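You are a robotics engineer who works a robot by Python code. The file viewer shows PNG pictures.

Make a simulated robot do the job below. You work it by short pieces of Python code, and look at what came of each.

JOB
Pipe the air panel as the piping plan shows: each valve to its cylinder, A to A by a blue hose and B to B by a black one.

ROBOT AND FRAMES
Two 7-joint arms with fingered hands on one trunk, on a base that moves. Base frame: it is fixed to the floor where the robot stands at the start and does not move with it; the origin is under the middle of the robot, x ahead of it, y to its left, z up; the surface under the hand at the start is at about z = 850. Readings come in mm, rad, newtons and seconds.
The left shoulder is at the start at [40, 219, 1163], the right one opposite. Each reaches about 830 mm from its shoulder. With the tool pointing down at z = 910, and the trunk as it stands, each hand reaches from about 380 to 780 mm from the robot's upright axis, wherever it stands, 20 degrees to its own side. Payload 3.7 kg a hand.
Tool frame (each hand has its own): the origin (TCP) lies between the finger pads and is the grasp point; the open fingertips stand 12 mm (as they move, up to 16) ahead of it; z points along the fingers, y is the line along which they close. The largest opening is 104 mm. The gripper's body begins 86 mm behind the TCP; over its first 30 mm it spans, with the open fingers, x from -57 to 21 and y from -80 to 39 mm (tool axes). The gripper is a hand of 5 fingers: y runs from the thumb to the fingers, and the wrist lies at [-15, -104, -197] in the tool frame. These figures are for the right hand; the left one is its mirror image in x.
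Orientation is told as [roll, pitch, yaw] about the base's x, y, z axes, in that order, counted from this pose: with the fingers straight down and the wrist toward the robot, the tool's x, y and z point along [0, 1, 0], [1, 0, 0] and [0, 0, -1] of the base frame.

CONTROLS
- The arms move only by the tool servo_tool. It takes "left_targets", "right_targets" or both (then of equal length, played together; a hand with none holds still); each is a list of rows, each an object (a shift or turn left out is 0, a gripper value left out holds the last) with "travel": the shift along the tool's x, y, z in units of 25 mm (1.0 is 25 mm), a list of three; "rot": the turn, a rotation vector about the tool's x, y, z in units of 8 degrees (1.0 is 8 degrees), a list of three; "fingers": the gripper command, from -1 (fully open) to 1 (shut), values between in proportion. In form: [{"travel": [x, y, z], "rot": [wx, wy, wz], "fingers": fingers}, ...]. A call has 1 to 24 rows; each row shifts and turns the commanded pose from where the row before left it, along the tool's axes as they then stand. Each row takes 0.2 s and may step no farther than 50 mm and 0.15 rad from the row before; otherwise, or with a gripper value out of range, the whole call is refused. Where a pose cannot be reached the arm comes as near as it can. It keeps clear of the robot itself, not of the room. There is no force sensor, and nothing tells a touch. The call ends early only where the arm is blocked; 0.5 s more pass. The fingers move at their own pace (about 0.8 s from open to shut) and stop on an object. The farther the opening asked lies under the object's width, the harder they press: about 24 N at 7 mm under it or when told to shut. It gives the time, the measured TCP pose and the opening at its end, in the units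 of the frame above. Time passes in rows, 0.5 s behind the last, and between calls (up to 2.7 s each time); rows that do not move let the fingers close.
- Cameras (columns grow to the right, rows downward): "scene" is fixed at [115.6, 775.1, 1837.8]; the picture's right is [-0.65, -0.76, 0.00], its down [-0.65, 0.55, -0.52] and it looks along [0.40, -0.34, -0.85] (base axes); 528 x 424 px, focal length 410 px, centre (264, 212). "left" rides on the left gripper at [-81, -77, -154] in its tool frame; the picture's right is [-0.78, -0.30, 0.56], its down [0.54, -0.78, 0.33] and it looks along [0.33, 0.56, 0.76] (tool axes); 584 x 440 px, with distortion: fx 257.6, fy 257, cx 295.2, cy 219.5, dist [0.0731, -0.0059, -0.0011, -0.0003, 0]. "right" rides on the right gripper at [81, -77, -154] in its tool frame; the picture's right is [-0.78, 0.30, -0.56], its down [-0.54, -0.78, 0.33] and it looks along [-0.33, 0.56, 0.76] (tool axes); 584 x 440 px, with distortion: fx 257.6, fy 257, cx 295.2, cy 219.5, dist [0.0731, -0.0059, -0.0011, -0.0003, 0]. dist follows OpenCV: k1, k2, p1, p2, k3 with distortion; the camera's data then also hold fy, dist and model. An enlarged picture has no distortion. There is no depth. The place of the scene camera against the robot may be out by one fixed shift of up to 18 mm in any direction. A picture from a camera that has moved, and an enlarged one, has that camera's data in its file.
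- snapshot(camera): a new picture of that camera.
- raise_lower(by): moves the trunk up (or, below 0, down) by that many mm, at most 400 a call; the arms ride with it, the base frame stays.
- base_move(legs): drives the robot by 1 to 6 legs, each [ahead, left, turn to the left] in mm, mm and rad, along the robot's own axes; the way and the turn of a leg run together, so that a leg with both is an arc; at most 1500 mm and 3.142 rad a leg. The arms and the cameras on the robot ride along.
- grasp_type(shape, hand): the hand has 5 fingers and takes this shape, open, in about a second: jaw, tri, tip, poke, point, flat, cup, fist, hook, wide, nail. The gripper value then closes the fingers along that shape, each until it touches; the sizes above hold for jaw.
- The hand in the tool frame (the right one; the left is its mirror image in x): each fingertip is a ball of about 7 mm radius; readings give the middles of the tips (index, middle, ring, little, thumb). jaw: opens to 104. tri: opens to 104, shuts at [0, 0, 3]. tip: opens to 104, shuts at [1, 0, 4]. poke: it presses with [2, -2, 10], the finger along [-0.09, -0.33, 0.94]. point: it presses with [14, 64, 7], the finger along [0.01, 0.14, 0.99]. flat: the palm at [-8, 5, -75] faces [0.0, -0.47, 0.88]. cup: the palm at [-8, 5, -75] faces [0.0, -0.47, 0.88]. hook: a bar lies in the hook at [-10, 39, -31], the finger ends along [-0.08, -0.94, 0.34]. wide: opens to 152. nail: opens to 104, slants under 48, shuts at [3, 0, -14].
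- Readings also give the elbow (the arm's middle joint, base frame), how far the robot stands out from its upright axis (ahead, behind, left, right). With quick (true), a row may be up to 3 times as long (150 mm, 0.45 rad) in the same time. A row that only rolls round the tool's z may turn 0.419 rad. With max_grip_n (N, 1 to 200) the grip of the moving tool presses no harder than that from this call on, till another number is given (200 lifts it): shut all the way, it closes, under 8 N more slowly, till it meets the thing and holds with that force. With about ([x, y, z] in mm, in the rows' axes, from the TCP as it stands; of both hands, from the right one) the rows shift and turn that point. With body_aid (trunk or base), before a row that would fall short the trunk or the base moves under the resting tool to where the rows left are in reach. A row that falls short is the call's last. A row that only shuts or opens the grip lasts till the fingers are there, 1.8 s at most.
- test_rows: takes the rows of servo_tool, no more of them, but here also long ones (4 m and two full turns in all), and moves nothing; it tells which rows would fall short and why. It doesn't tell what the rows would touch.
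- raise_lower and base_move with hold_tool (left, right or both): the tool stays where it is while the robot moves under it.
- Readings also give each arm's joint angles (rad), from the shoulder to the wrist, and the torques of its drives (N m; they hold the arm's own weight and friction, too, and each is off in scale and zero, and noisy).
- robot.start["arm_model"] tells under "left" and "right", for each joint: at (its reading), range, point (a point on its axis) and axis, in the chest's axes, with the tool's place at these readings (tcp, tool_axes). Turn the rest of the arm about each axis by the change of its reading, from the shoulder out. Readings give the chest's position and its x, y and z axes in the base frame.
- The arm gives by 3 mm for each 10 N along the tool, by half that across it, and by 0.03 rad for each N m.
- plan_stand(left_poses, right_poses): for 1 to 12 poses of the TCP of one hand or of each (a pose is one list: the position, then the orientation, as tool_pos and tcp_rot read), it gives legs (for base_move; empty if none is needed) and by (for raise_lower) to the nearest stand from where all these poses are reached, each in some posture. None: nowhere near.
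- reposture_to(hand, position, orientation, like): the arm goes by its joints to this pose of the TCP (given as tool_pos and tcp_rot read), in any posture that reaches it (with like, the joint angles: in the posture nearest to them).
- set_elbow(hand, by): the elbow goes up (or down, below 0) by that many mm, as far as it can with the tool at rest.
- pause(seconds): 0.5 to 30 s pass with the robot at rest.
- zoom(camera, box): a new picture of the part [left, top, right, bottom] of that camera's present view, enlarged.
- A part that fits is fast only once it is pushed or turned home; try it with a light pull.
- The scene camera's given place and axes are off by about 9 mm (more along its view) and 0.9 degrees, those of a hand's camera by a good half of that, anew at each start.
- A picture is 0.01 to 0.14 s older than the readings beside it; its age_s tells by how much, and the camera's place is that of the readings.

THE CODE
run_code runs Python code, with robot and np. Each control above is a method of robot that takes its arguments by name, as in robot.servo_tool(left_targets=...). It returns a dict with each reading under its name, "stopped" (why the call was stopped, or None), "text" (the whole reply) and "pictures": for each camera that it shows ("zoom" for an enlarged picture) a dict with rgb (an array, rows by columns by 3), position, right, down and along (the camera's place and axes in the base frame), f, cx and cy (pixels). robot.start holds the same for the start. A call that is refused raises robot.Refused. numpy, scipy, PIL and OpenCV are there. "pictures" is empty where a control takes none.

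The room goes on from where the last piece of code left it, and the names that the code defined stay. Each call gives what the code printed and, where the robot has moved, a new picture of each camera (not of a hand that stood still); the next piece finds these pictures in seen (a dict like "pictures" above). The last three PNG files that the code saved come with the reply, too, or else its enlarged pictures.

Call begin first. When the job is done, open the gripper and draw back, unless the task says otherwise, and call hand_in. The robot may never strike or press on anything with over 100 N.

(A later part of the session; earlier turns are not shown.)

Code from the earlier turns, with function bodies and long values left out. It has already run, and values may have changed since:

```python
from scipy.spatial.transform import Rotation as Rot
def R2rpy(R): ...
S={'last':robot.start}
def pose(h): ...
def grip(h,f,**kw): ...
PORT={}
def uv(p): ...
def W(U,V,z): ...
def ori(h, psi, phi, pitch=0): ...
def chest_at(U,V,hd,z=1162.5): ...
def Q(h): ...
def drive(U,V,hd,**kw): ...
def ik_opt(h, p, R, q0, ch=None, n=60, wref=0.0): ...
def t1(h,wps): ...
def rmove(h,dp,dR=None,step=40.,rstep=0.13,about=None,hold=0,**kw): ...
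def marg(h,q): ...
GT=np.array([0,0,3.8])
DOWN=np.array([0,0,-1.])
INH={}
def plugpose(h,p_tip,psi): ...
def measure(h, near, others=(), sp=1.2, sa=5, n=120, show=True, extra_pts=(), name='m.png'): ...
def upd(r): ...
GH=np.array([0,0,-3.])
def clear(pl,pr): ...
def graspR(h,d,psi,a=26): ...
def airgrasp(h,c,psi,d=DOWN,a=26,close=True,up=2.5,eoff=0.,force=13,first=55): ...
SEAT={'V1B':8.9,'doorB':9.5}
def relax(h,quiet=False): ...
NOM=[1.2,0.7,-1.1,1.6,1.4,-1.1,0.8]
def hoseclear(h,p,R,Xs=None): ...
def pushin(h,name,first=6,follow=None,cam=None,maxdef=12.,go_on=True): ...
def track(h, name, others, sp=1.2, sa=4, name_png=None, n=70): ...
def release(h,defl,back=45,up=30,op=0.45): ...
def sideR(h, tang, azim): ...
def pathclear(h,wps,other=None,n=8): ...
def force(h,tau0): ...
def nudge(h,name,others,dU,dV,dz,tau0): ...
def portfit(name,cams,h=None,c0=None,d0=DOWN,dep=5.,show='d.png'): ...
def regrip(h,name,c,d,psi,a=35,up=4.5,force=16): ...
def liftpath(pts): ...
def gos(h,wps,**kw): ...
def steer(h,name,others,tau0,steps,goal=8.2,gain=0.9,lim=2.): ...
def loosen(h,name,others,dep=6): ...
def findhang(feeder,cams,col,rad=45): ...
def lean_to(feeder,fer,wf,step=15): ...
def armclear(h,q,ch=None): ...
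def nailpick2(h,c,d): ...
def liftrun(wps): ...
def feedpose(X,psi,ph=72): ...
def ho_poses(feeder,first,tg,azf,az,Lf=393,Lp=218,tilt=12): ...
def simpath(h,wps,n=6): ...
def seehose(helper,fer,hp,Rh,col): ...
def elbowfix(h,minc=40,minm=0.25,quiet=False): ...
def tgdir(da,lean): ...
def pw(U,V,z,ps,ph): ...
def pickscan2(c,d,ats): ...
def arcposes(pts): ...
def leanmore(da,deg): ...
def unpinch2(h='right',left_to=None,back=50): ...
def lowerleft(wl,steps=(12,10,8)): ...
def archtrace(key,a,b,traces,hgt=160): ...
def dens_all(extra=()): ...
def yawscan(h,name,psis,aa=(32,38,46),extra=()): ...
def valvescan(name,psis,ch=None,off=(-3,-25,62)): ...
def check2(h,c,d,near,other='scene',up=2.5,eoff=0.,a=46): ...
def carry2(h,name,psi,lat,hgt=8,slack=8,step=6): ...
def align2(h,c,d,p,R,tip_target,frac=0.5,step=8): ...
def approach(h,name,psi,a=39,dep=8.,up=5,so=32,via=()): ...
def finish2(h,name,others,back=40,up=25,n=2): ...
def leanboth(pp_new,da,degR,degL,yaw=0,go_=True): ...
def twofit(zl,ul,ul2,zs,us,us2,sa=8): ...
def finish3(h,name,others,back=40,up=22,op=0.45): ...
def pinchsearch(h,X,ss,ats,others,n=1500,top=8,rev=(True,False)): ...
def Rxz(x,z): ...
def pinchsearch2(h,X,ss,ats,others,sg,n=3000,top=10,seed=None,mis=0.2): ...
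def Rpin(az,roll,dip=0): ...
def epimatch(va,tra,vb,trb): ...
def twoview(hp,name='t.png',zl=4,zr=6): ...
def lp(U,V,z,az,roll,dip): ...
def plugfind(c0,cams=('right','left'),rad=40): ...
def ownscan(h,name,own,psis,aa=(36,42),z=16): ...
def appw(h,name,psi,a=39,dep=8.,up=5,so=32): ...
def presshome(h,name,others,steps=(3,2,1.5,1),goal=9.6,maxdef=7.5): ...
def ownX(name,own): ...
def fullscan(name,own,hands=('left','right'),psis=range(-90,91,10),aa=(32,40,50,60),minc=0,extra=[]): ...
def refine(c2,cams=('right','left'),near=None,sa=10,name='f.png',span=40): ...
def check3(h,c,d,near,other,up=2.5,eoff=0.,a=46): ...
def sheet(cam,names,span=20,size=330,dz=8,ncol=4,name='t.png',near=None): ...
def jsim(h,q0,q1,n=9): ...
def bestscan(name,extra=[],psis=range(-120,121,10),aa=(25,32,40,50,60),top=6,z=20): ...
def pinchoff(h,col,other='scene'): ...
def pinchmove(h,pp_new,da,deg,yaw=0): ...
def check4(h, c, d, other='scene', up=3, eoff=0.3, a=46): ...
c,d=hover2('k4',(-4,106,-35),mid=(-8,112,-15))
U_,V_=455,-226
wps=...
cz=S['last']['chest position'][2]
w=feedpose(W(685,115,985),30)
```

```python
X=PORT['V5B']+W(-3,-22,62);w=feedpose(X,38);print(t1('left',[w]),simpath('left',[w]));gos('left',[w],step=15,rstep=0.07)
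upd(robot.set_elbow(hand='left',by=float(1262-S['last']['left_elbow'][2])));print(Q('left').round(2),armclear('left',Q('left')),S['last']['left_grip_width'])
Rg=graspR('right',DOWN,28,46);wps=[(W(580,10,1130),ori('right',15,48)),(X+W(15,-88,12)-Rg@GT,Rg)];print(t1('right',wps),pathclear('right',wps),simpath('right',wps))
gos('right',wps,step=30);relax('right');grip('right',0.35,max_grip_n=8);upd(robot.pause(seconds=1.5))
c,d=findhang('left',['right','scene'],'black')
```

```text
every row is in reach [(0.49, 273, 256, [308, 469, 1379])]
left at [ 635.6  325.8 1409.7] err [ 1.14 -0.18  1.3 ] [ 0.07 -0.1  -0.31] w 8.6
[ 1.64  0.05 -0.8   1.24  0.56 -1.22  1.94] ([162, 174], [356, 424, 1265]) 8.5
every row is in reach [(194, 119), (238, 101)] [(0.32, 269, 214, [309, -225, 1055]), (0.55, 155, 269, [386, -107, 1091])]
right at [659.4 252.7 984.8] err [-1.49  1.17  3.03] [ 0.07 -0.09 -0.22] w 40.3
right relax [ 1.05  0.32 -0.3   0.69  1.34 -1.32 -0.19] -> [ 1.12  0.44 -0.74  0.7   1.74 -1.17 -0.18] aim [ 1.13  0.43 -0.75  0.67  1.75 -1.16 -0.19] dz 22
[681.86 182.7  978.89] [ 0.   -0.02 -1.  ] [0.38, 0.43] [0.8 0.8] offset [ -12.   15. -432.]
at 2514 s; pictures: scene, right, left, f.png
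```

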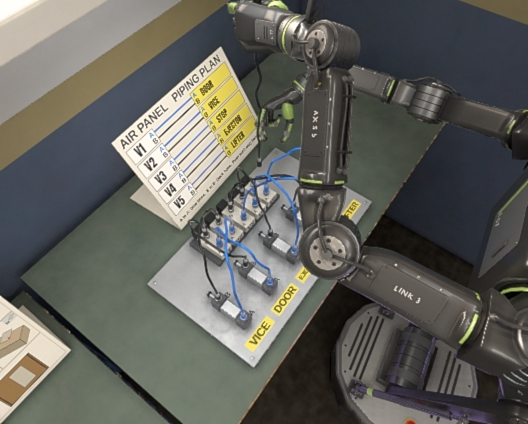

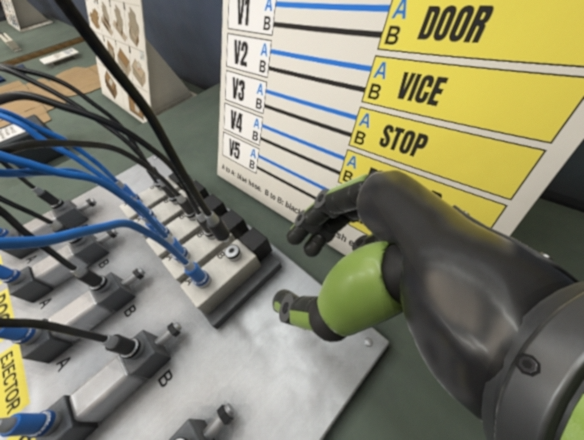

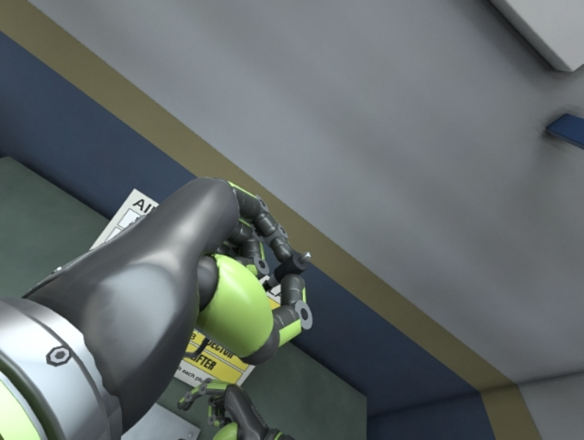

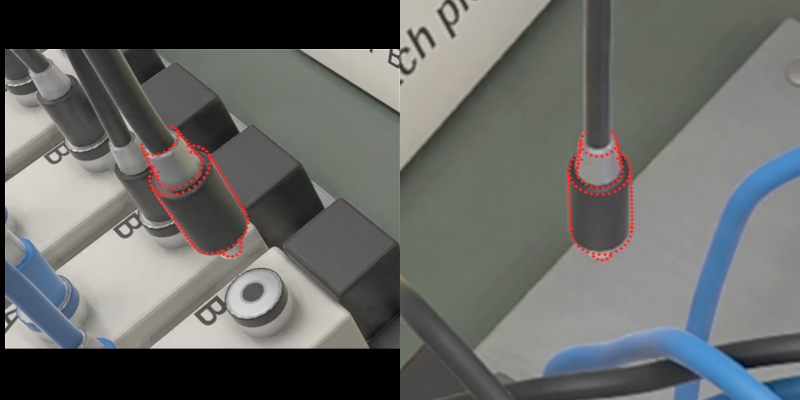

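```python
h='right';name='V5B';c0=c.copy()
print(t1('right',[(c+W(18,-34,2)-Rg@GT,Rg)]),hoseclear('right',c+[0,0,2.5]-Rg@GT,Rg,dens_all()))
_=airgrasp(h,c,28,DOWN,a=46,up=2.5,first=36,close=False)
c,d,off=check2(h,c0,DOWN,PORT[name])
if np.linalg.norm(off)>1.2:
    rmove(h,off,step=4);c,d,off=check2(h,c,d,PORT[name])
```

```text
every row is in reach [ 28  56  66  80  80  39  51  78  98 119  83 104]
right at [645.8 306.6 982.5] err [ 0.91 -0.21 -0.97] [ 0.02 -0.21 -0.05] w 35.1
[682.08 185.07 976.73] [ 0.   -0.03 -1.  ] [0.45]
[683.17 184.94 975.97] [-0.   -0.04 -1.  ] [0.44]
off e,y,d [1.1 0.8 1.8] [0.46]
off e,y,d [-1.2 -2.3 -4.5] [0.44, 0.41] reg [ 0.2  0.  -0.1]
off e,y,d [0.1 0.3 0.2] [0.43, 0.4] reg [ 1.1  0.1 -0.7]
at 2517 s; pictures: scene, right, o.png, c.png
```

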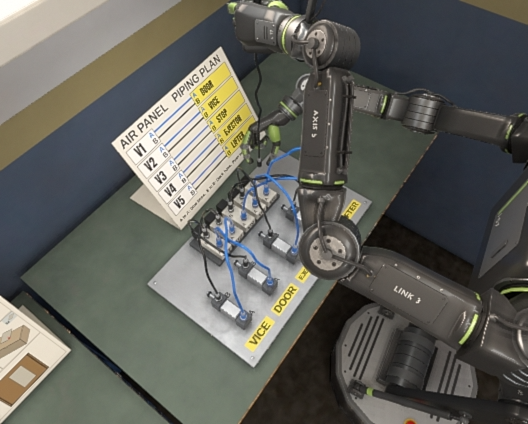

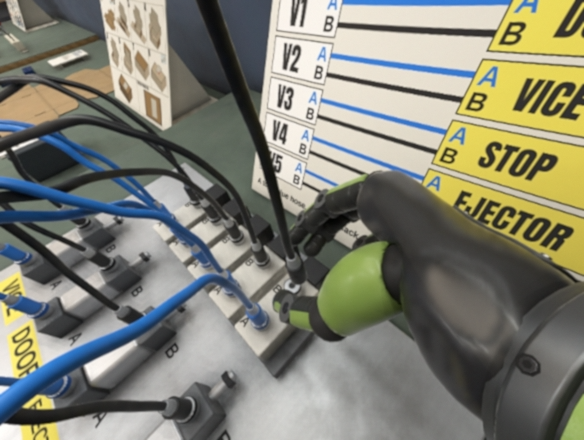

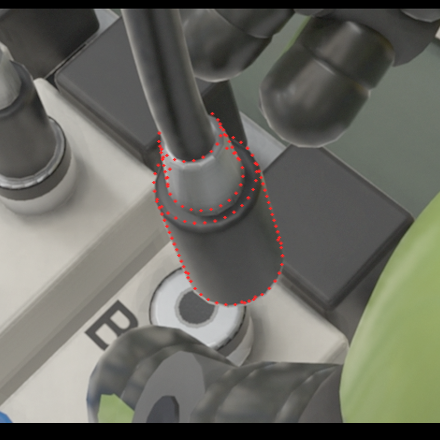

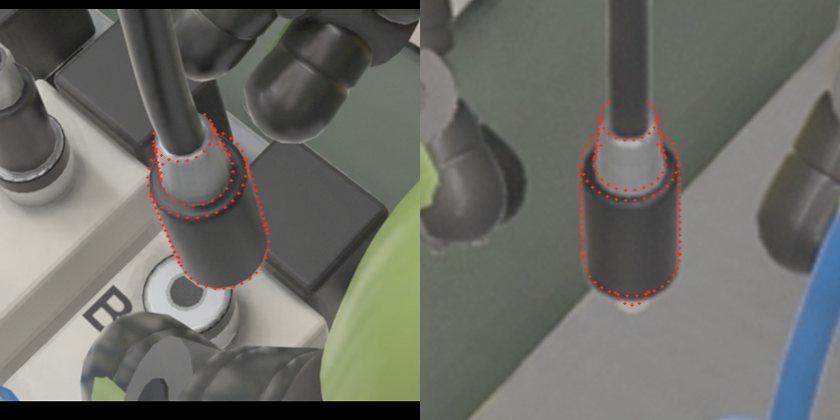

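```python
rmove(h,[0,0,-1.0],step=3)
grip(h,1.0,max_grip_n=7.5);upd(robot.pause(seconds=1.5));grip(h,1.0,max_grip_n=10);print(S['last']['right_fingertips'])
c,d,p,R=measure(h,PORT[name],['scene'],sp=2,sa=7,name='c.png')
a_=np.degrees(np.arcsin(abs(INH[h][1][0])));print('a',a_)
if S['last']['right_grip_width']>5 and 36<a_<58:
    carry2(h,name,28,(2,28),hgt=9,slack=5);c,d,p,R=measure(h,PORT[name],['scene'])
```

```text
[[9.3, 6.5, 3.6], [-9.0, 7.1, 3.3], [-25.0, -5.0, -64.5], [-37.1, -5.8, -69.5], [0.1, -13.0, 2.0]]
 reg right [ 1.41 -1.25 -1.04] ['v5A', 'v4B', 'v3B', 'pejB', 'pdoorB'] res 0.5
right in hand [-1.82 -1.84  7.4 ] [-0.62 -0.    0.78] [0.4, 0.32] w 5.0 | tip-port [ -6.43 -22.43  46.31] tilt [-3.8  6.7]
a 38.40967360949167
at 2522 s; pictures: scene, right, c.png
```

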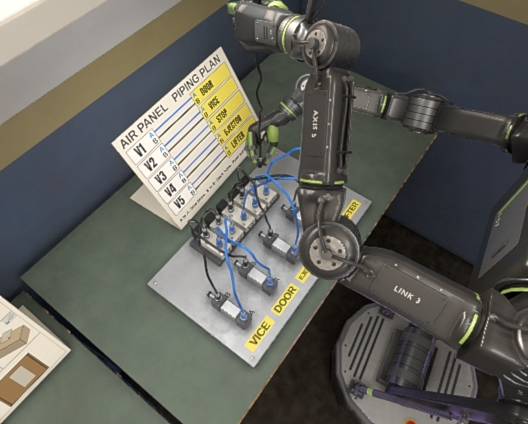

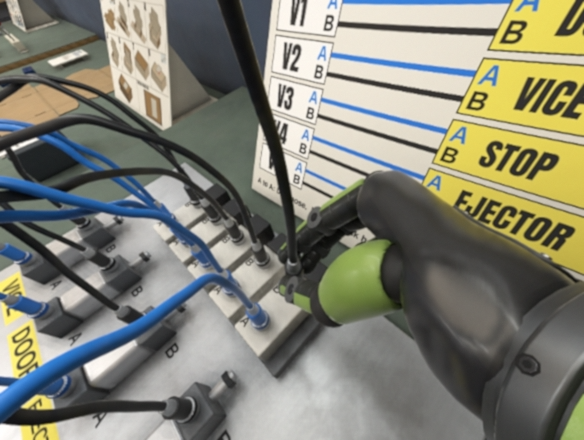

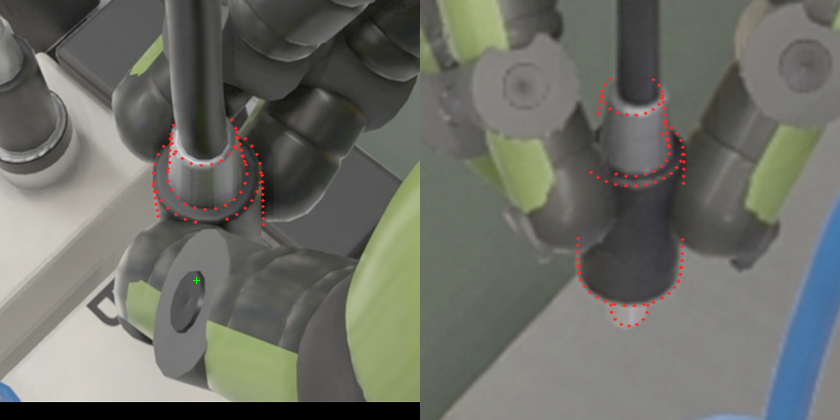

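```python
grip(h,0.5,max_grip_n=8);upd(robot.pause(seconds=1.0))
R=pose(h)[1];e=R@np.array([np.cos(np.radians(46)),0,np.sin(np.radians(46))]);rmove(h,e*1.8+[0,0,-0.5],step=3)
c,d,off=check2(h,c0,DOWN,PORT[name])
grip(h,1.0,max_grip_n=7.5);upd(robot.pause(seconds=1.5));grip(h,1.0,max_grip_n=10);print(S['last']['right_fingertips'])
c,d,p,R=measure(h,PORT[name],['scene'],sp=2,sa=7,name='m.png');print('a',np.degrees(np.arcsin(abs(INH[h][1][0]))))
```

```text
off e,y,d [-0.8  0.4  0.4] [0.43, 0.46] reg [ 0.2 -0.1  0.2]
[[8.5, 9.0, 3.8], [-8.7, 9.3, 3.7], [-25.1, -4.6, -65.0], [-37.1, -6.1, -70.9], [1.3, -10.0, 3.6]]
 reg right [ 0.1  -0.01  0.2 ] ['v5A', 'v4B', 'v3B', 'pejB', 'pdoorB'] res 0.9
right in hand [-2.93  0.1   4.41] [-0.6  -0.13  0.79] [0.43, 0.35] w 4.9 | tip-port [ -6.9  -23.39  46.72] tilt [-10.4   4.4]
a 36.9313011236137
at 2529 s; pictures: scene, c.png, m.png
```

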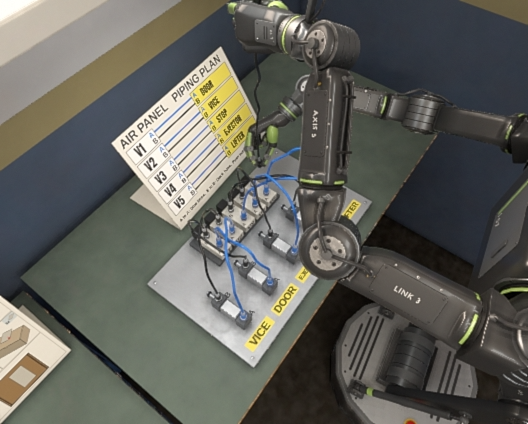

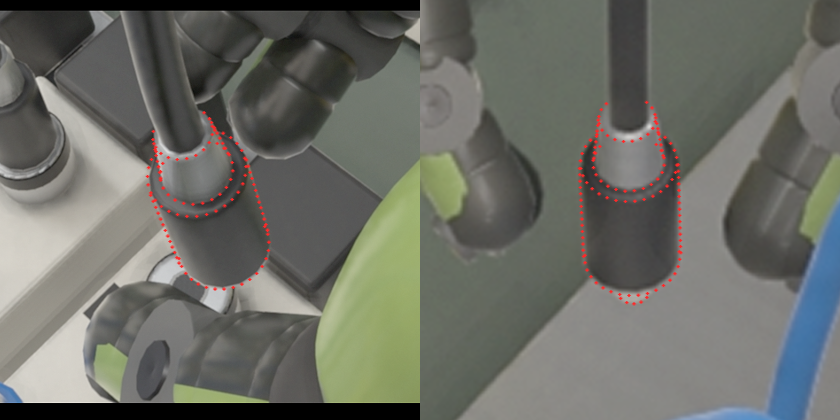

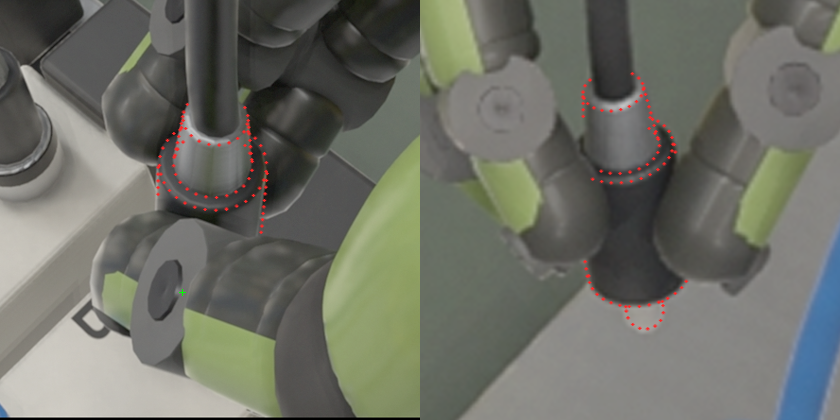

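```python
pg,Rg=plugpose(h,PORT[name]+[0,0,9],30);print(hoseclear(h,pg,Rg,dens_all()),np.degrees(R2rpy(Rg)).round())
carry2(h,name,30,(2,28),hgt=9,slack=5);c,d,p,R=measure(h,PORT[name],['scene'])
```

```text
[25 39 53 59 57 16 28 47 64 76 19 52] [37. -7. 42.]
[25 39 53 59 57 16 28 47 64 76 19 52]
left [ 697.  197. 1367.] err [-1.  -1.2  0.3] [0. 0. 0.] w 8.5 [ 1.52  0.13 -0.8   1.37  0.53 -1.19  1.94]
right [687. 207. 946.] err [-1.6 -1.3  0.1] [0.1 0.  0.1] w 3.5 [ 1.01  0.32 -0.82  0.93  1.5  -0.86 -0.04]
 reg right [ 0.34 -0.08 -0.1 ] ['v5B', 'v5A', 'v3A', 'pejB', 'pdoorB'] res 0.6
right in hand [-2.43  0.08  3.79] [-0.55 -0.08  0.83] [0.44, 0.27] w 3.5 | tip-port [1.65 1.95 8.96] tilt [0.3 4.8]
at 2531 s; pictures: scene, right, left, m.png
```

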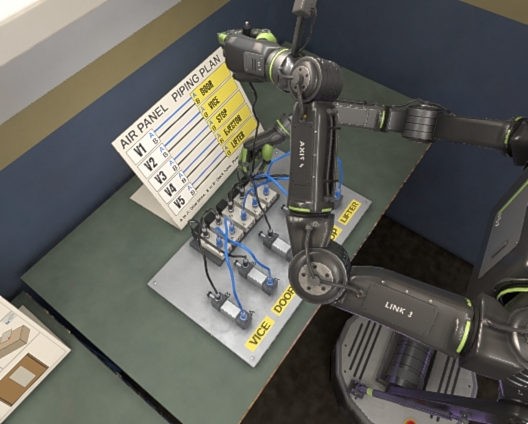

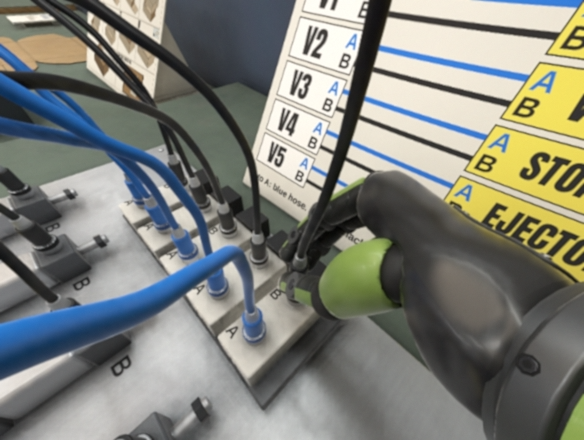

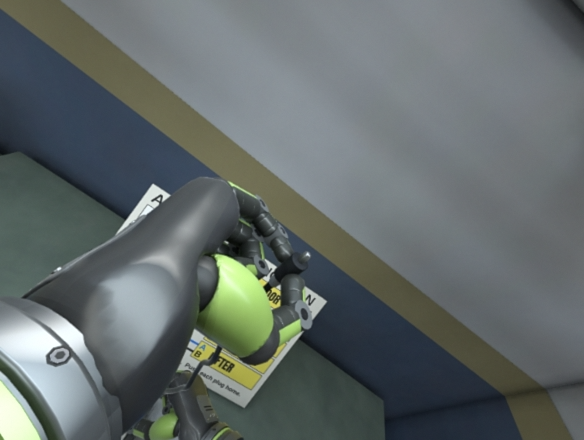

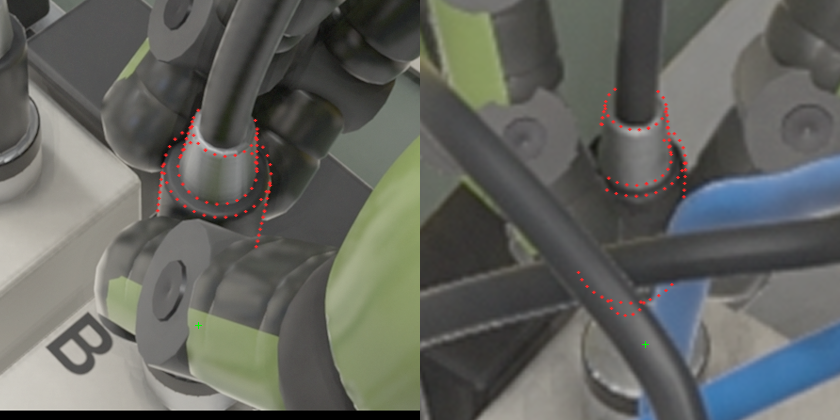

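```python
rmove('left',W(-8,22,1),step=5);upd(robot.pause(seconds=0.5))
c,d,p,R=measure(h,PORT[name],['scene'],name='c.png')
align2(h,c,d,p,R,PORT[name]+[0,0,4],frac=0.6);rmove('left',[0,0,-5],step=4)
c,d,p,R=measure(h,PORT[name],['scene']);print(hoseclear(h,*pose(h),dens_all()))
```

```text
reg right [ 0.38 -0.09 -0.15] ['v5B', 'v5A', 'v3A', 'pejB', 'pdoorB'] res 0.6
right in hand [-2.13  0.31  3.63] [-0.54 -0.06  0.84] [0.42, 0.28] w 3.5 | tip-port [1.92 2.82 9.33] tilt [0.9 5.6]
 reg right [0.96 0.63 0.28] ['v5A', 'v3A', 'v1A'] res 1.0
right in hand [-2.56  0.59  3.95] [-0.54 -0.09  0.84] [0.43, 0.31] w 3.9 | tip-port [-0.47 -0.69  3.97] tilt [-0.8  1. ]
[23 38 51 55 54 16 26 43 59 68 14 45]
at 2535 s; pictures: scene, right, left, c.png, m.png
```

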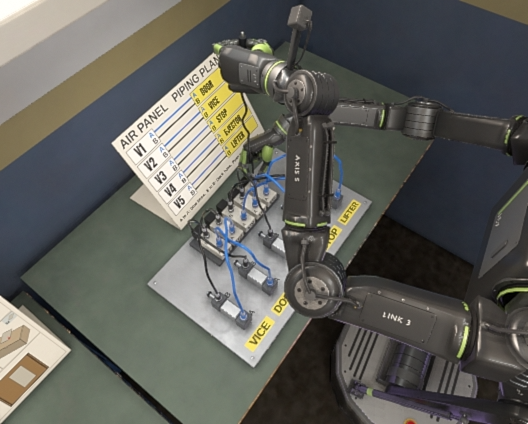

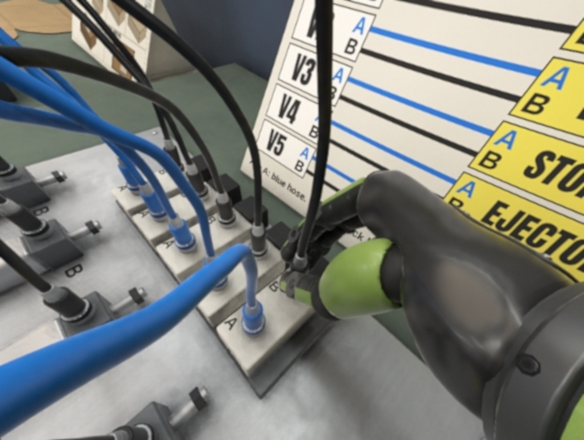

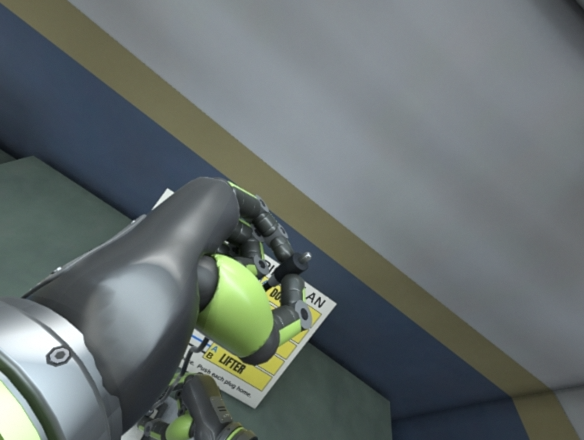

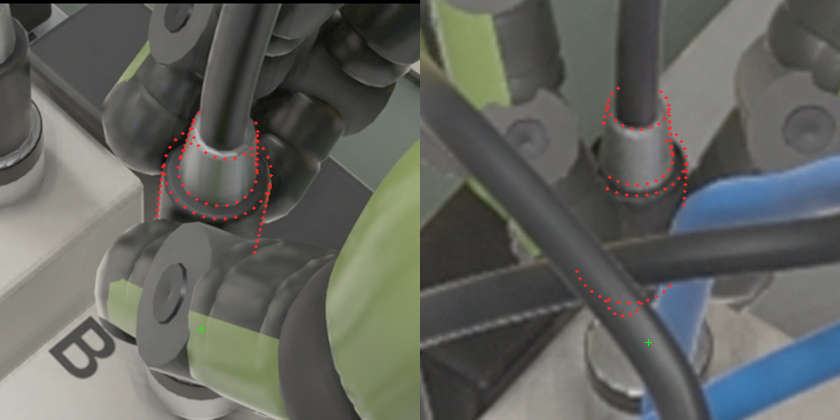

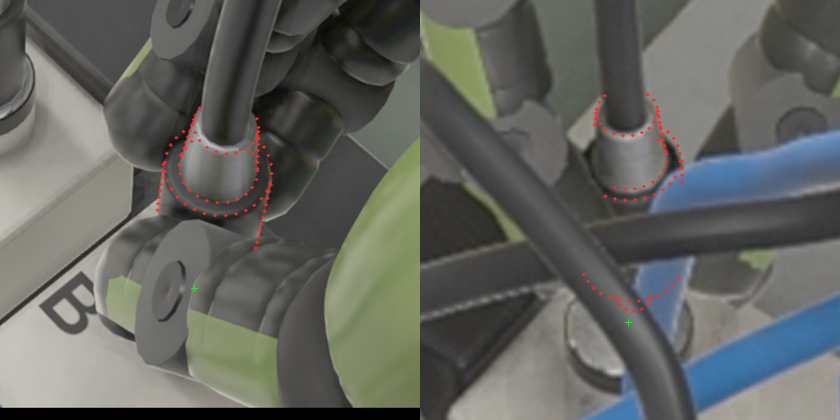

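```python
rmove('left',[0,0,-5],step=4)
S['tau0']=np.array(S['last'][h+'_joint torques'][:4])
t,cmd=pushin(h,name,first=5,go_on=False)
c,d,p,R,s=track(h,name,['scene'],name_png='m.png');dep=-(c+20.5*d-PORT[name])[2];print('depth',dep,np.degrees(uv(d)[:2]),S['defl'],force(h,S['tau0']),INH[h])
if dep>1.0:dep=steer(h,name,['scene'],S['tau0'],(2.5,2.5),goal=4.3)
```

```text
centred [-0.04 -0.01  1.58] 1
cmd -3.4 [-0.04  0.43 -1.75] [19.05, 0.19, 3.02, 1.26] 4.0
first step: not clearly in
depth 1.350400055530372 [-0.82 -0.18] 1.6716566273067883 [ 3.  2. -4.] (array([-2.19,  0.89,  3.38]), array([-0.56, -0.1 ,  0.82]))
[-0. -0.] 2.5 defl 3.3 depth 1.8 tilt [-1.3  0.5] a 33 mid 14.2 [0.42, 0.26] 3.5 F [ 1.  1. -5.]
[-0.  0.] 2.5 defl 5.4 depth 3.0 tilt [-1.4  0.6] a 33 mid 12.6 [0.41, 0.27] 3.5 F [ 4.  3. -8.]
at 2541 s; pictures: scene, right, left, m.png
```

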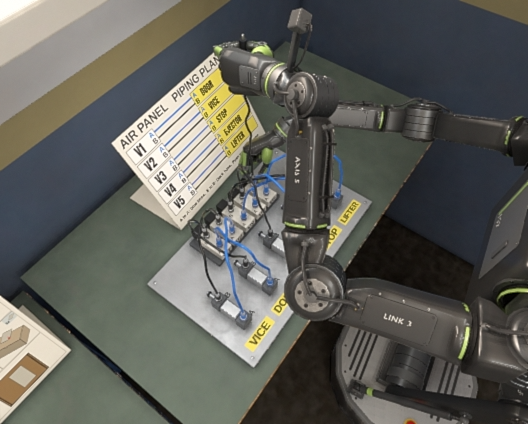

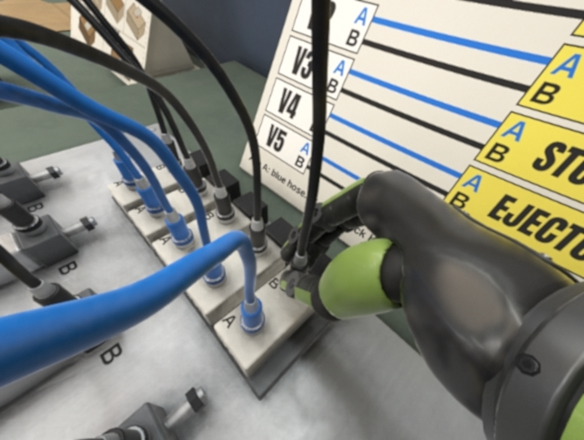

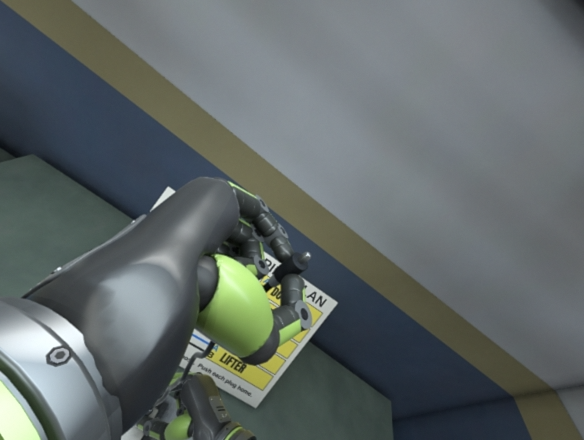

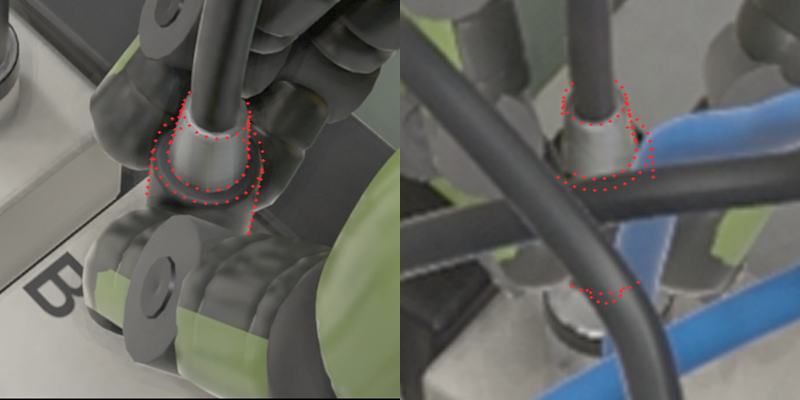

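```python
rmove('left',[0,0,-4],step=4)
dep=steer(h,name,['scene'],S['tau0'],(2,1.5,1.5),goal=4.2)
if dep>3.6:c,d=loosen(h,name,['scene'],dep=dep)
```

```text
[-0.7  0.2] 2 defl 7.1 depth 3.2 tilt [-0.8  0.3] a 34 mid 12.3 [0.42, 0.22] 3.5 F [-3. -1. -6.]
[-0.  0.] 1.5 defl 8.3 depth 3.7 tilt [-1.   0.1] a 34 mid 11.8 [0.43, 0.2] 3.7 F [-4. -1. -8.]
[-0.  0.] 1.5 defl 8.3 depth 3.9 tilt [-0.7  0.1] a 34 mid 11.1 [0.42, 0.22] 3.7 F [ -3.  -0. -10.]
V5B depth 4.7 tilt [1.2 0.9] [0.4, 0.25]
at 2546 s; pictures: scene, right, left, m.png, d.png
```

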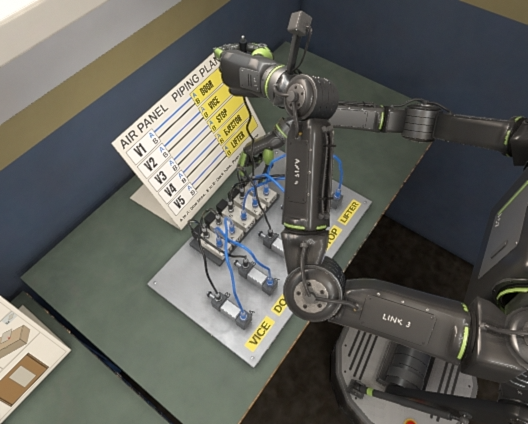

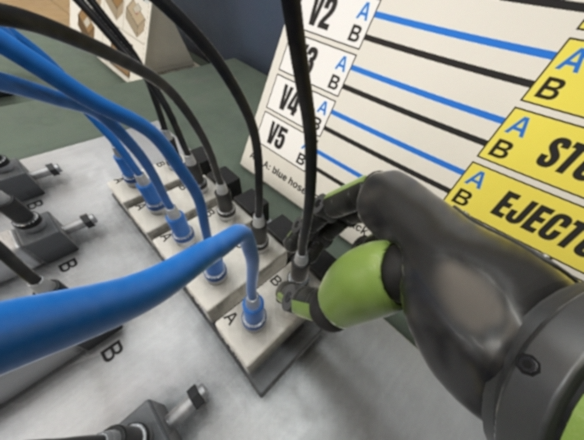

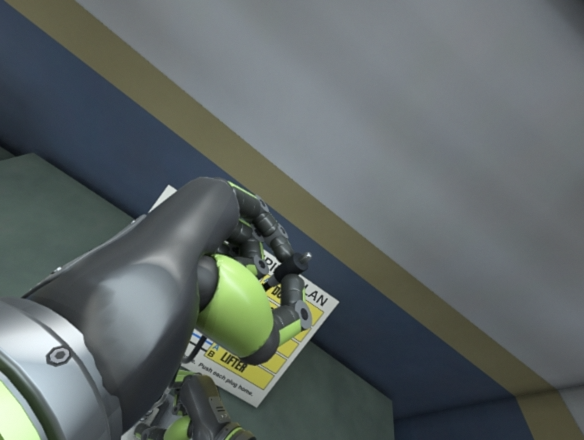

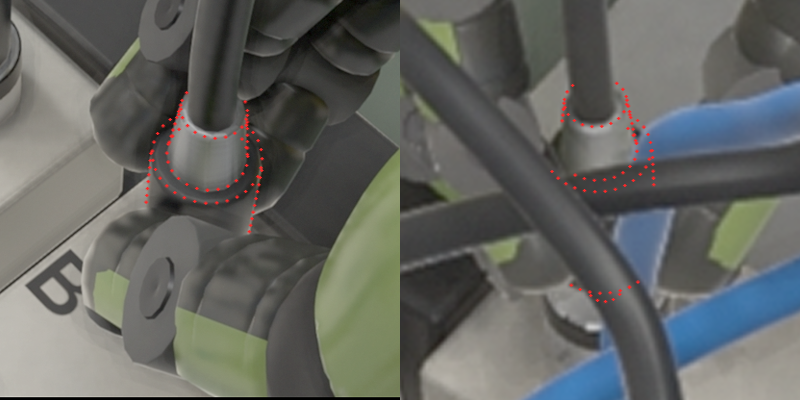

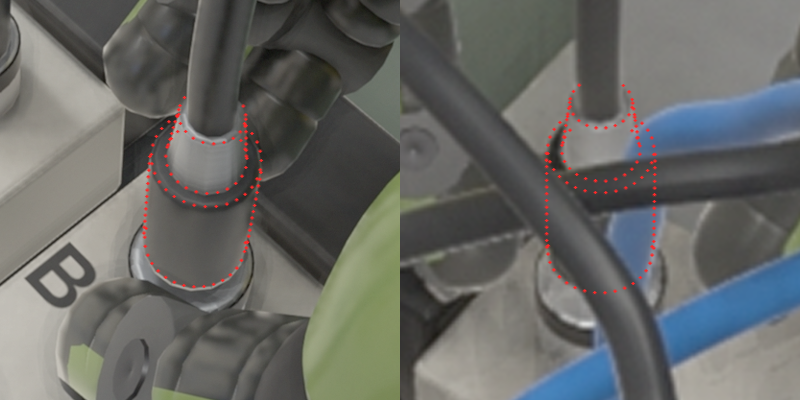

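```python
rmove('left',[0,0,-4],step=4)
regrip(h,name,c,d,30,a=40,up=5,force=17)
dep=steer(h,name,['scene'],S['tau0'],(3.5,3.5,3,2.5,2.5,2,2),gain=0.6,lim=1.3,goal=9.0)
```

```text
off [-0.8  1.1 -1.3]
off [ 0.2 -0.5  0.7]
index [ 2.7 10.9 26.4] r 11.2
middle [12.  -1.6 13.6] r 12.1
ring [ 27.8 -57.2  56.3] r 63.6
little [ 33.1 -68.7  52.4] r 76.3
thumb [-8.2 -6.9 20.9] r 10.8
[-0.5  0.7] 3.5 defl 5.0 depth 4.1 tilt [-3.1  2. ] a 37 mid 13.5 [0.37, 0.29] 2.5 F [ 7.  5. -8.]
[-0.6  0.4] 3.5 defl 8.5 depth 4.0 tilt [-2.9 -0.2] a 39 mid 12.6 [0.35, 0.27] 2.8 F [-2.  1. -9.]
[-0.6 -0. ] 3 defl 10.8 depth 4.4 tilt [-5.7 -0.6] a 38 mid 11.5 [0.36, 0.33] 4.2 F [  2.   3. -14.]
[-1.2 -0.1] 2.5 defl 11.8 depth 5.1 tilt [-4.5  2.5] a 36 mid 10.9 [0.39, 0.32] 4.4 F [ -8.  -2. -12.]
[-1.   0.5] 2.5 defl 10.6 depth 8.6 tilt [-3.4  1.6] a 37 mid 7.6 [0.39, 0.24] 4.3 F [ -1.   3. -15.]
at 2556 s; pictures: scene, right, left, m.png
```

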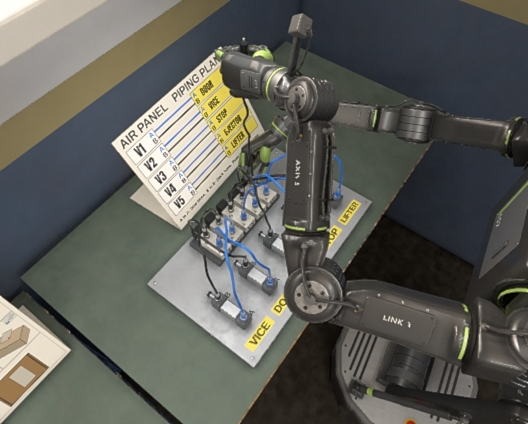

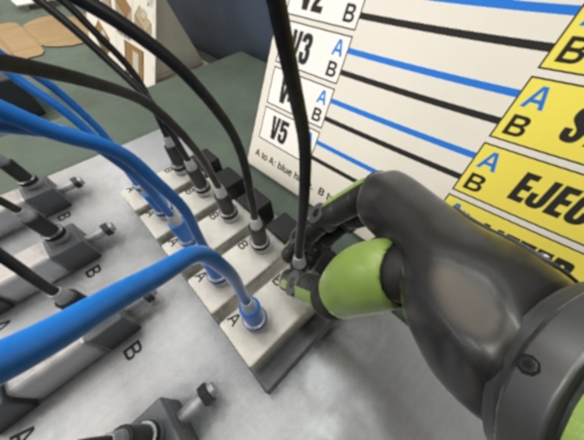

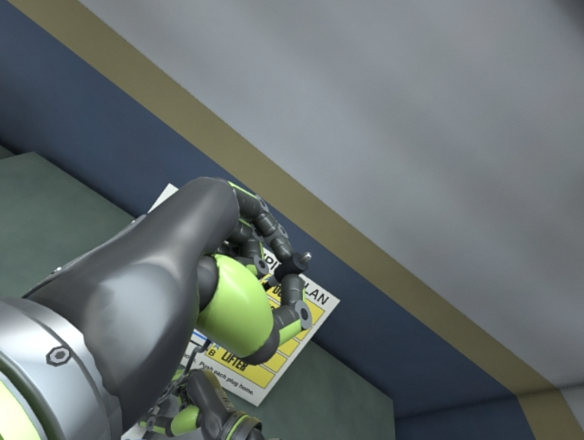

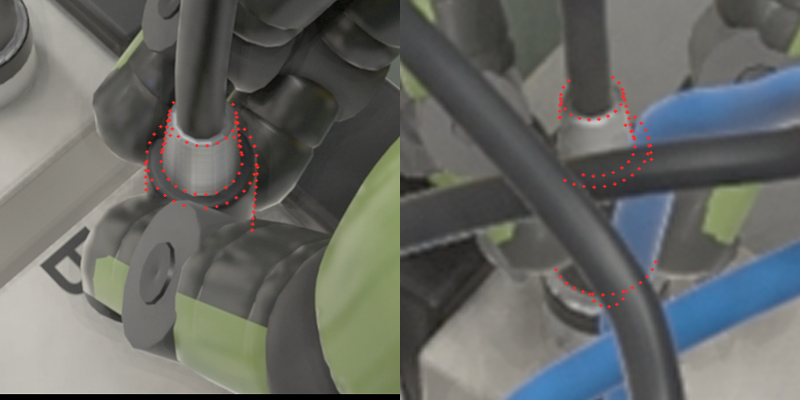

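```python
nudge(h,name,['scene'],-0.8,0.4,1.5,S['tau0']);nudge(h,name,['scene'],-0.5,0.2,1.5,S['tau0']);nudge(h,name,['scene'],3,-1,-7,S['tau0'])
release(h,S['defl']-1,40,22,op=0.52);c,d=portfit(name,['right','scene'],'right',dep=9)
wps=[pw(705,135,960,20,60),pw(705,110,945,14,80)];print(pathclear('right',wps),t1('right',wps),simpath('right',wps))
gos('right',wps,step=15,rstep=0.08)
sheet('right',['V5B','V5A','V4B','V4A','V3B','V3A','V2B','V2A'])
```

```text
(-0.8, 0.4, 1.5) defl 11.5 depth 9.0 tilt [-0.8  1.2] a 39 c [-2.7  1.1  4. ] [0.39, 0.22] 4.6 F [  5.   6. -18.]
(-0.5, 0.2, 1.5) defl 12.7 depth 9.1 tilt [-0.9  0.9] a 39 c [-2.7  1.   3.9] [0.38, 0.23] 4.7 F [ -3.   2. -18.]
(3, -1, -7) defl 6.3 depth 9.1 tilt [-1.6  0.5] a 39 c [-3.9  1.   4.4] [0.39, 0.23] 4.7 F [-1. -1. -7.]
V5B depth 9.4 tilt [-0.3  0.9] [0.43, 0.26]
[(209, 52), (266, 71)] every row is in reach [(0.54, 109, 292, [379, -108, 1079]), (0.26, 142, 359, [378, -91, 1072])]
right at [660.9 272.7 944.6] err [-1.82  0.   -0.12] [-0.15  0.44 -0.19] w 25.0
at 2565 s; pictures: scene, right, m.png, d.png, t.png
```

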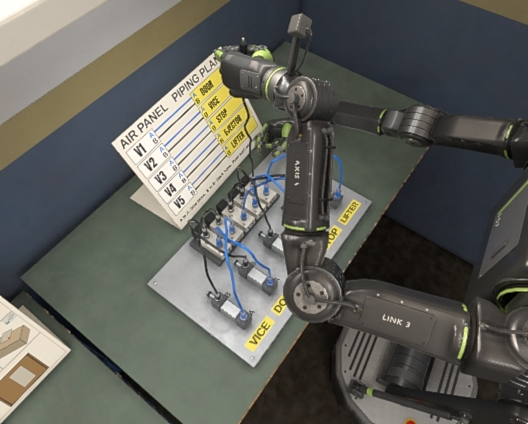

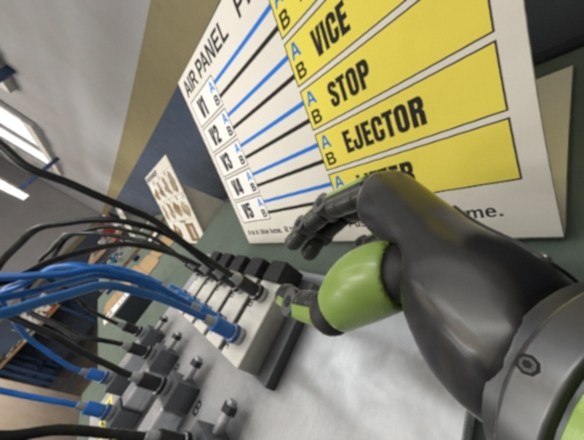

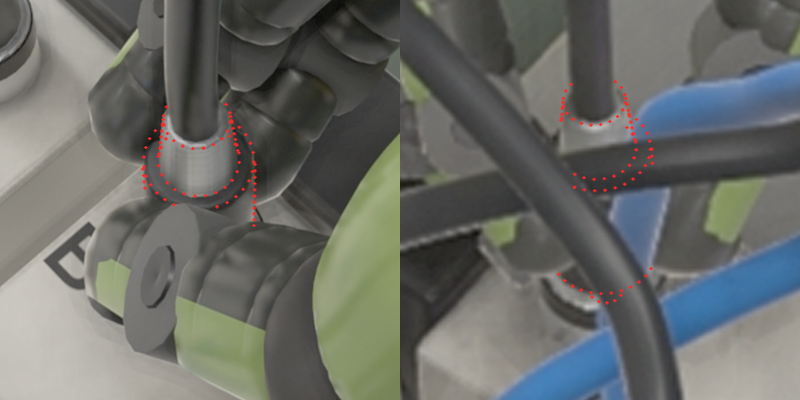

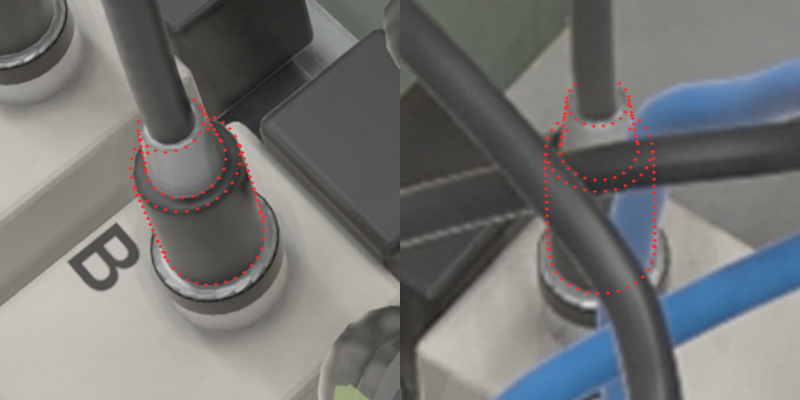

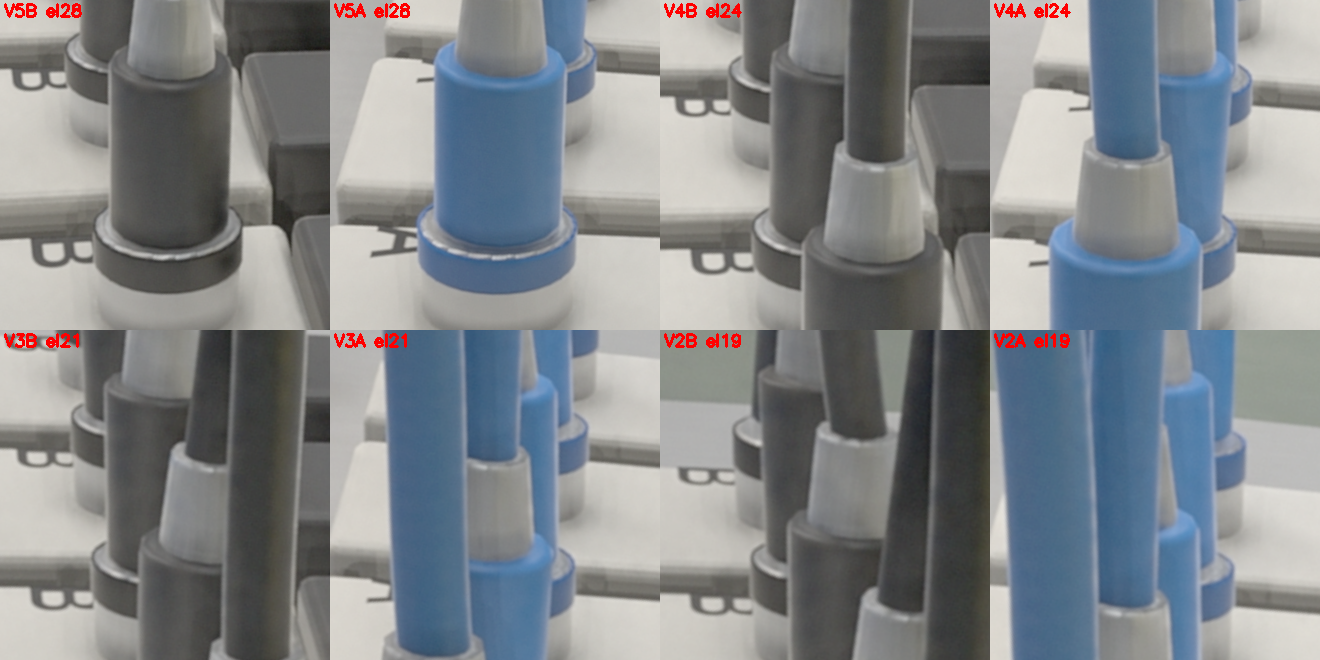

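```python
SEAT['V5B']=9.5
out=[]
for da in(215,230,245):
  for lean in(18,26):
    tg=tgdir(da,lean);fer,wf,hp,_=ho_poses('left','V5B',tg,-45,95,390,290)
    qf,okf=ik_opt('left',*wf,Q('left'),n=25)
    for az in(70,85,100):
        Rh=sideR('right',tg,az);wr=(hp-Rh@GH,Rh);q,ok=ik_opt('right',*wr,np.array(NOM),n=25)
        if not ok or marg('right',q)<0.25:continue
        best=[]
        for azl in(-30,-45,-60,-80):
            for pt in(0,15,30):
                Rl=sideR('left',tg,azl)@Rot.from_rotvec([0,np.radians(pt),0]).as_matrix();wl=(fer+tg*225-Rl@GH,Rl)
                best.append((min(int(hoseclear('left',*wl).min()),clear(wl,wr)[0]),azl,pt,int(hoseclear('left',*wl).min()),clear(wl,wr)[0],wl))
        best.sort(key=lambda t:-t[0]+0.3*t[2]);o=[]
        for b in best[:3]:
            ql,okl=ik_opt('left',*b[5],np.array(NOM),n=25);o.append(b[1:5]+(round(float(marg('left',ql)),2) if okl else None,round(float(b[5][1][2,2]),2)))
        print(da,lean,az,'feed',round(marg('left',qf),2),'hands',clear(wf,wr)[0],'R',round(marg('right',q),2),round(q[3],2),'|',o)
```

```text
215 18 70 feed 0.51 hands 59 R 0.57 1.95 | [(-80, 0, 13, 13, 0.82, -0.13), (-45, 15, 19, 14, 0.58, -0.2), (-60, 15, 25, 14, 0.7, -0.27)]
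215 18 85 feed 0.51 hands 59 R 0.72 1.79 | [(-80, 0, 13, 13, 0.82, -0.13), (-30, 15, 14, 14, 0.45, -0.13), (-45, 15, 19, 14, 0.58, -0.2)]
215 18 100 feed 0.51 hands 59 R 0.85 1.57 | [(-80, 0, 13, 13, 0.82, -0.13), (-30, 15, 14, 14, 0.45, -0.13), (-45, 15, 19, 14, 0.58, -0.2)]
215 26 70 feed 0.45 hands 59 R 0.55 1.97 | [(-60, 15, 17, 14, 0.66, -0.27), (-80, 15, 25, 14, 0.75, -0.4), (-45, 15, 13, 14, 0.56, -0.17)]
215 26 85 feed 0.45 hands 59 R 0.7 1.81 | [(-60, 15, 17, 14, 0.66, -0.27), (-80, 15, 25, 14, 0.75, -0.4), (-45, 15, 13, 14, 0.56, -0.17)]
215 26 100 feed 0.45 hands 59 R 0.75 1.62 | [(-60, 15, 17, 14, 0.66, -0.27), (-80, 15, 25, 14, 0.75, -0.4), (-45, 15, 13, 14, 0.56, -0.17)]
230 18 70 feed 0.46 hands 60 R 0.61 1.91 | [(-80, 0, 20, 13, 0.77, -0.19), (-45, 15, 23, 14, 0.53, -0.27), (-60, 15, 30, 14, 0.65, -0.34)]
230 18 85 feed 0.46 hands 59 R 0.79 1.73 | [(-80, 0, 20, 13, 0.77, -0.19), (-30, 15, 19, 14, 0.42, -0.2), (-45, 15, 23, 14, 0.53, -0.27)]
230 18 100 feed 0.46 hands 59 R 0.78 1.48 | [(-80, 0, 20, 13, 0.77, -0.19), (-30, 15, 19, 14, 0.42, -0.2), (-45, 15, 23, 14, 0.53, -0.27)]
230 26 70 feed 0.38 hands 60 R 0.6 1.91 | [(-80, 0, 12, 13, 0.74, -0.26), (-45, 15, 19, 14, 0.53, -0.27), (-60, 15, 23, 14, 0.62, -0.36)]
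230 26 85 feed 0.38 hands 59 R 0.76 1.72 | [(-80, 0, 12, 13, 0.74, -0.26), (-30, 15, 20, 14, 0.4, -0.17), (-45, 15, 19, 14, 0.53, -0.27)]
230 26 100 feed 0.38 hands 59 R 0.71 1.49 | [(-80, 0, 12, 13, 0.74, -0.26), (-30, 15, 20, 14, 0.4, -0.17), (-45, 15, 19, 14, 0.53, -0.27)]
245 18 70 feed 0.41 hands 60 R 0.66 1.86 | [(-60, 0, 14, 13, 0.6, -0.17), (-80, 0, 25, 13, 0.76, -0.25), (-45, 0, 12, 14, 0.48, -0.1)]
245 18 85 feed 0.41 hands 59 R 0.85 1.66 | [(-60, 0, 14, 13, 0.6, -0.17), (-80, 0, 25, 13, 0.76, -0.25), (-45, 0, 12, 13, 0.48, -0.1)]
245 18 100 feed 0.41 hands 59 R 0.78 1.39 | [(-60, 0, 14, 13, 0.6, -0.17), (-80, 0, 25, 13, 0.76, -0.25), (-45, 0, 12, 13, 0.48, -0.1)]
245 26 70 feed 0.29 hands 60 R 0.65 1.86 | [(-60, 0, 15, 13, 0.57, -0.23), (-80, 0, 21, 13, 0.71, -0.35), (-45, 0, 12, 14, 0.47, -0.14)]
245 26 85 feed 0.29 hands 59 R 0.76 1.64 | [(-60, 0, 15, 13, 0.57, -0.23), (-80, 0, 21, 13, 0.71, -0.35), (-45, 0, 12, 13, 0.47, -0.14)]
245 26 100 feed 0.29 hands 59 R 0.67 1.35 | [(-60, 0, 15, 13, 0.57, -0.23), (-80, 0, 21, 13, 0.71, -0.35), (-45, 0, 12, 13, 0.47, -0.14)]
at 2565 s; pictures: none, as the robot has not moved
```

```python
tg=tgdir(232,20);fer,wf,hp,Rh=ho_poses('left','V5B',tg,-45,85,392,298)
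print(uv(wf[0]).round(),uv(hp).round(),t1('left',[wf]),simpath('left',[wf]),clear(wf,(hp-Rh@GH,Rh)))
pre=hp-Rh@GH-Rh[:,2]*95
wps=[pw(660,30,1060,10,70),(pre+W(0,-15,-25),Rh)];print(pathclear('right',wps),t1('right',wps),simpath('right',wps));gos('right',wps,step=25,rstep=0.1);relax('right')
print(clear(wf,pose('right')))
lean_to('left',fer,wf);print(S['last']['left_grip_width'],armclear('left',Q('left')));elbowfix('left',60)
X=seehose('right',fer,hp,Rh,'black')
```

```text
[ 613.   85. 1325.] [ 623.  127. 1224.] every row is in reach [(0.39, 114, 189, [357, 403, 1189])] (54, (np.int64(2), np.int64(0)))
[(314, 94), (239, 123)] every row is in reach [(0.59, 169, 374, [307, -241, 1073]), (0.55, 205, 303, [243, -216, 994])]
right at [ 596.8  168.3 1172.9] err [ 1.1  -1.83 -0.07] [ 0.11 -0.43 -0.21] w 25.0
right relax [ 0.38  0.58 -0.07  1.64  2.22 -0.58  0.22] -> [ 0.38  0.58 -0.07  1.64  2.22 -0.58  0.22] aim [ 0.38  0.45  0.05  1.64  2.   -0.7   0.33] dz -18
(132, (np.int64(0), np.int64(0)))
left at [ 575.8  223.9 1325.8] err [ 0.81  0.46 -0.52] [-0.02  0.22  0.05] w 8.5
8.5 ([115, 127], [357, 401, 1187])
clear [(88, 139)]
[[686, 207, 944], [686, 203, 972], [686, 201, 999], [687, 199, 1024], [684, 193, 1046], [676, 184, 1067], [668, 173, 1088], [663, 168, 1112], [662, 165, 1139], [653, 159, 1163], [642, 144, 1178], [637, 133, 1199], [635, 126, 1222], [629, 119, 1244], [620, 112, 1266], [614, 107, 1290], [603, 101, 1312]]
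at 2576 s; pictures: scene, right, left, b.png
```

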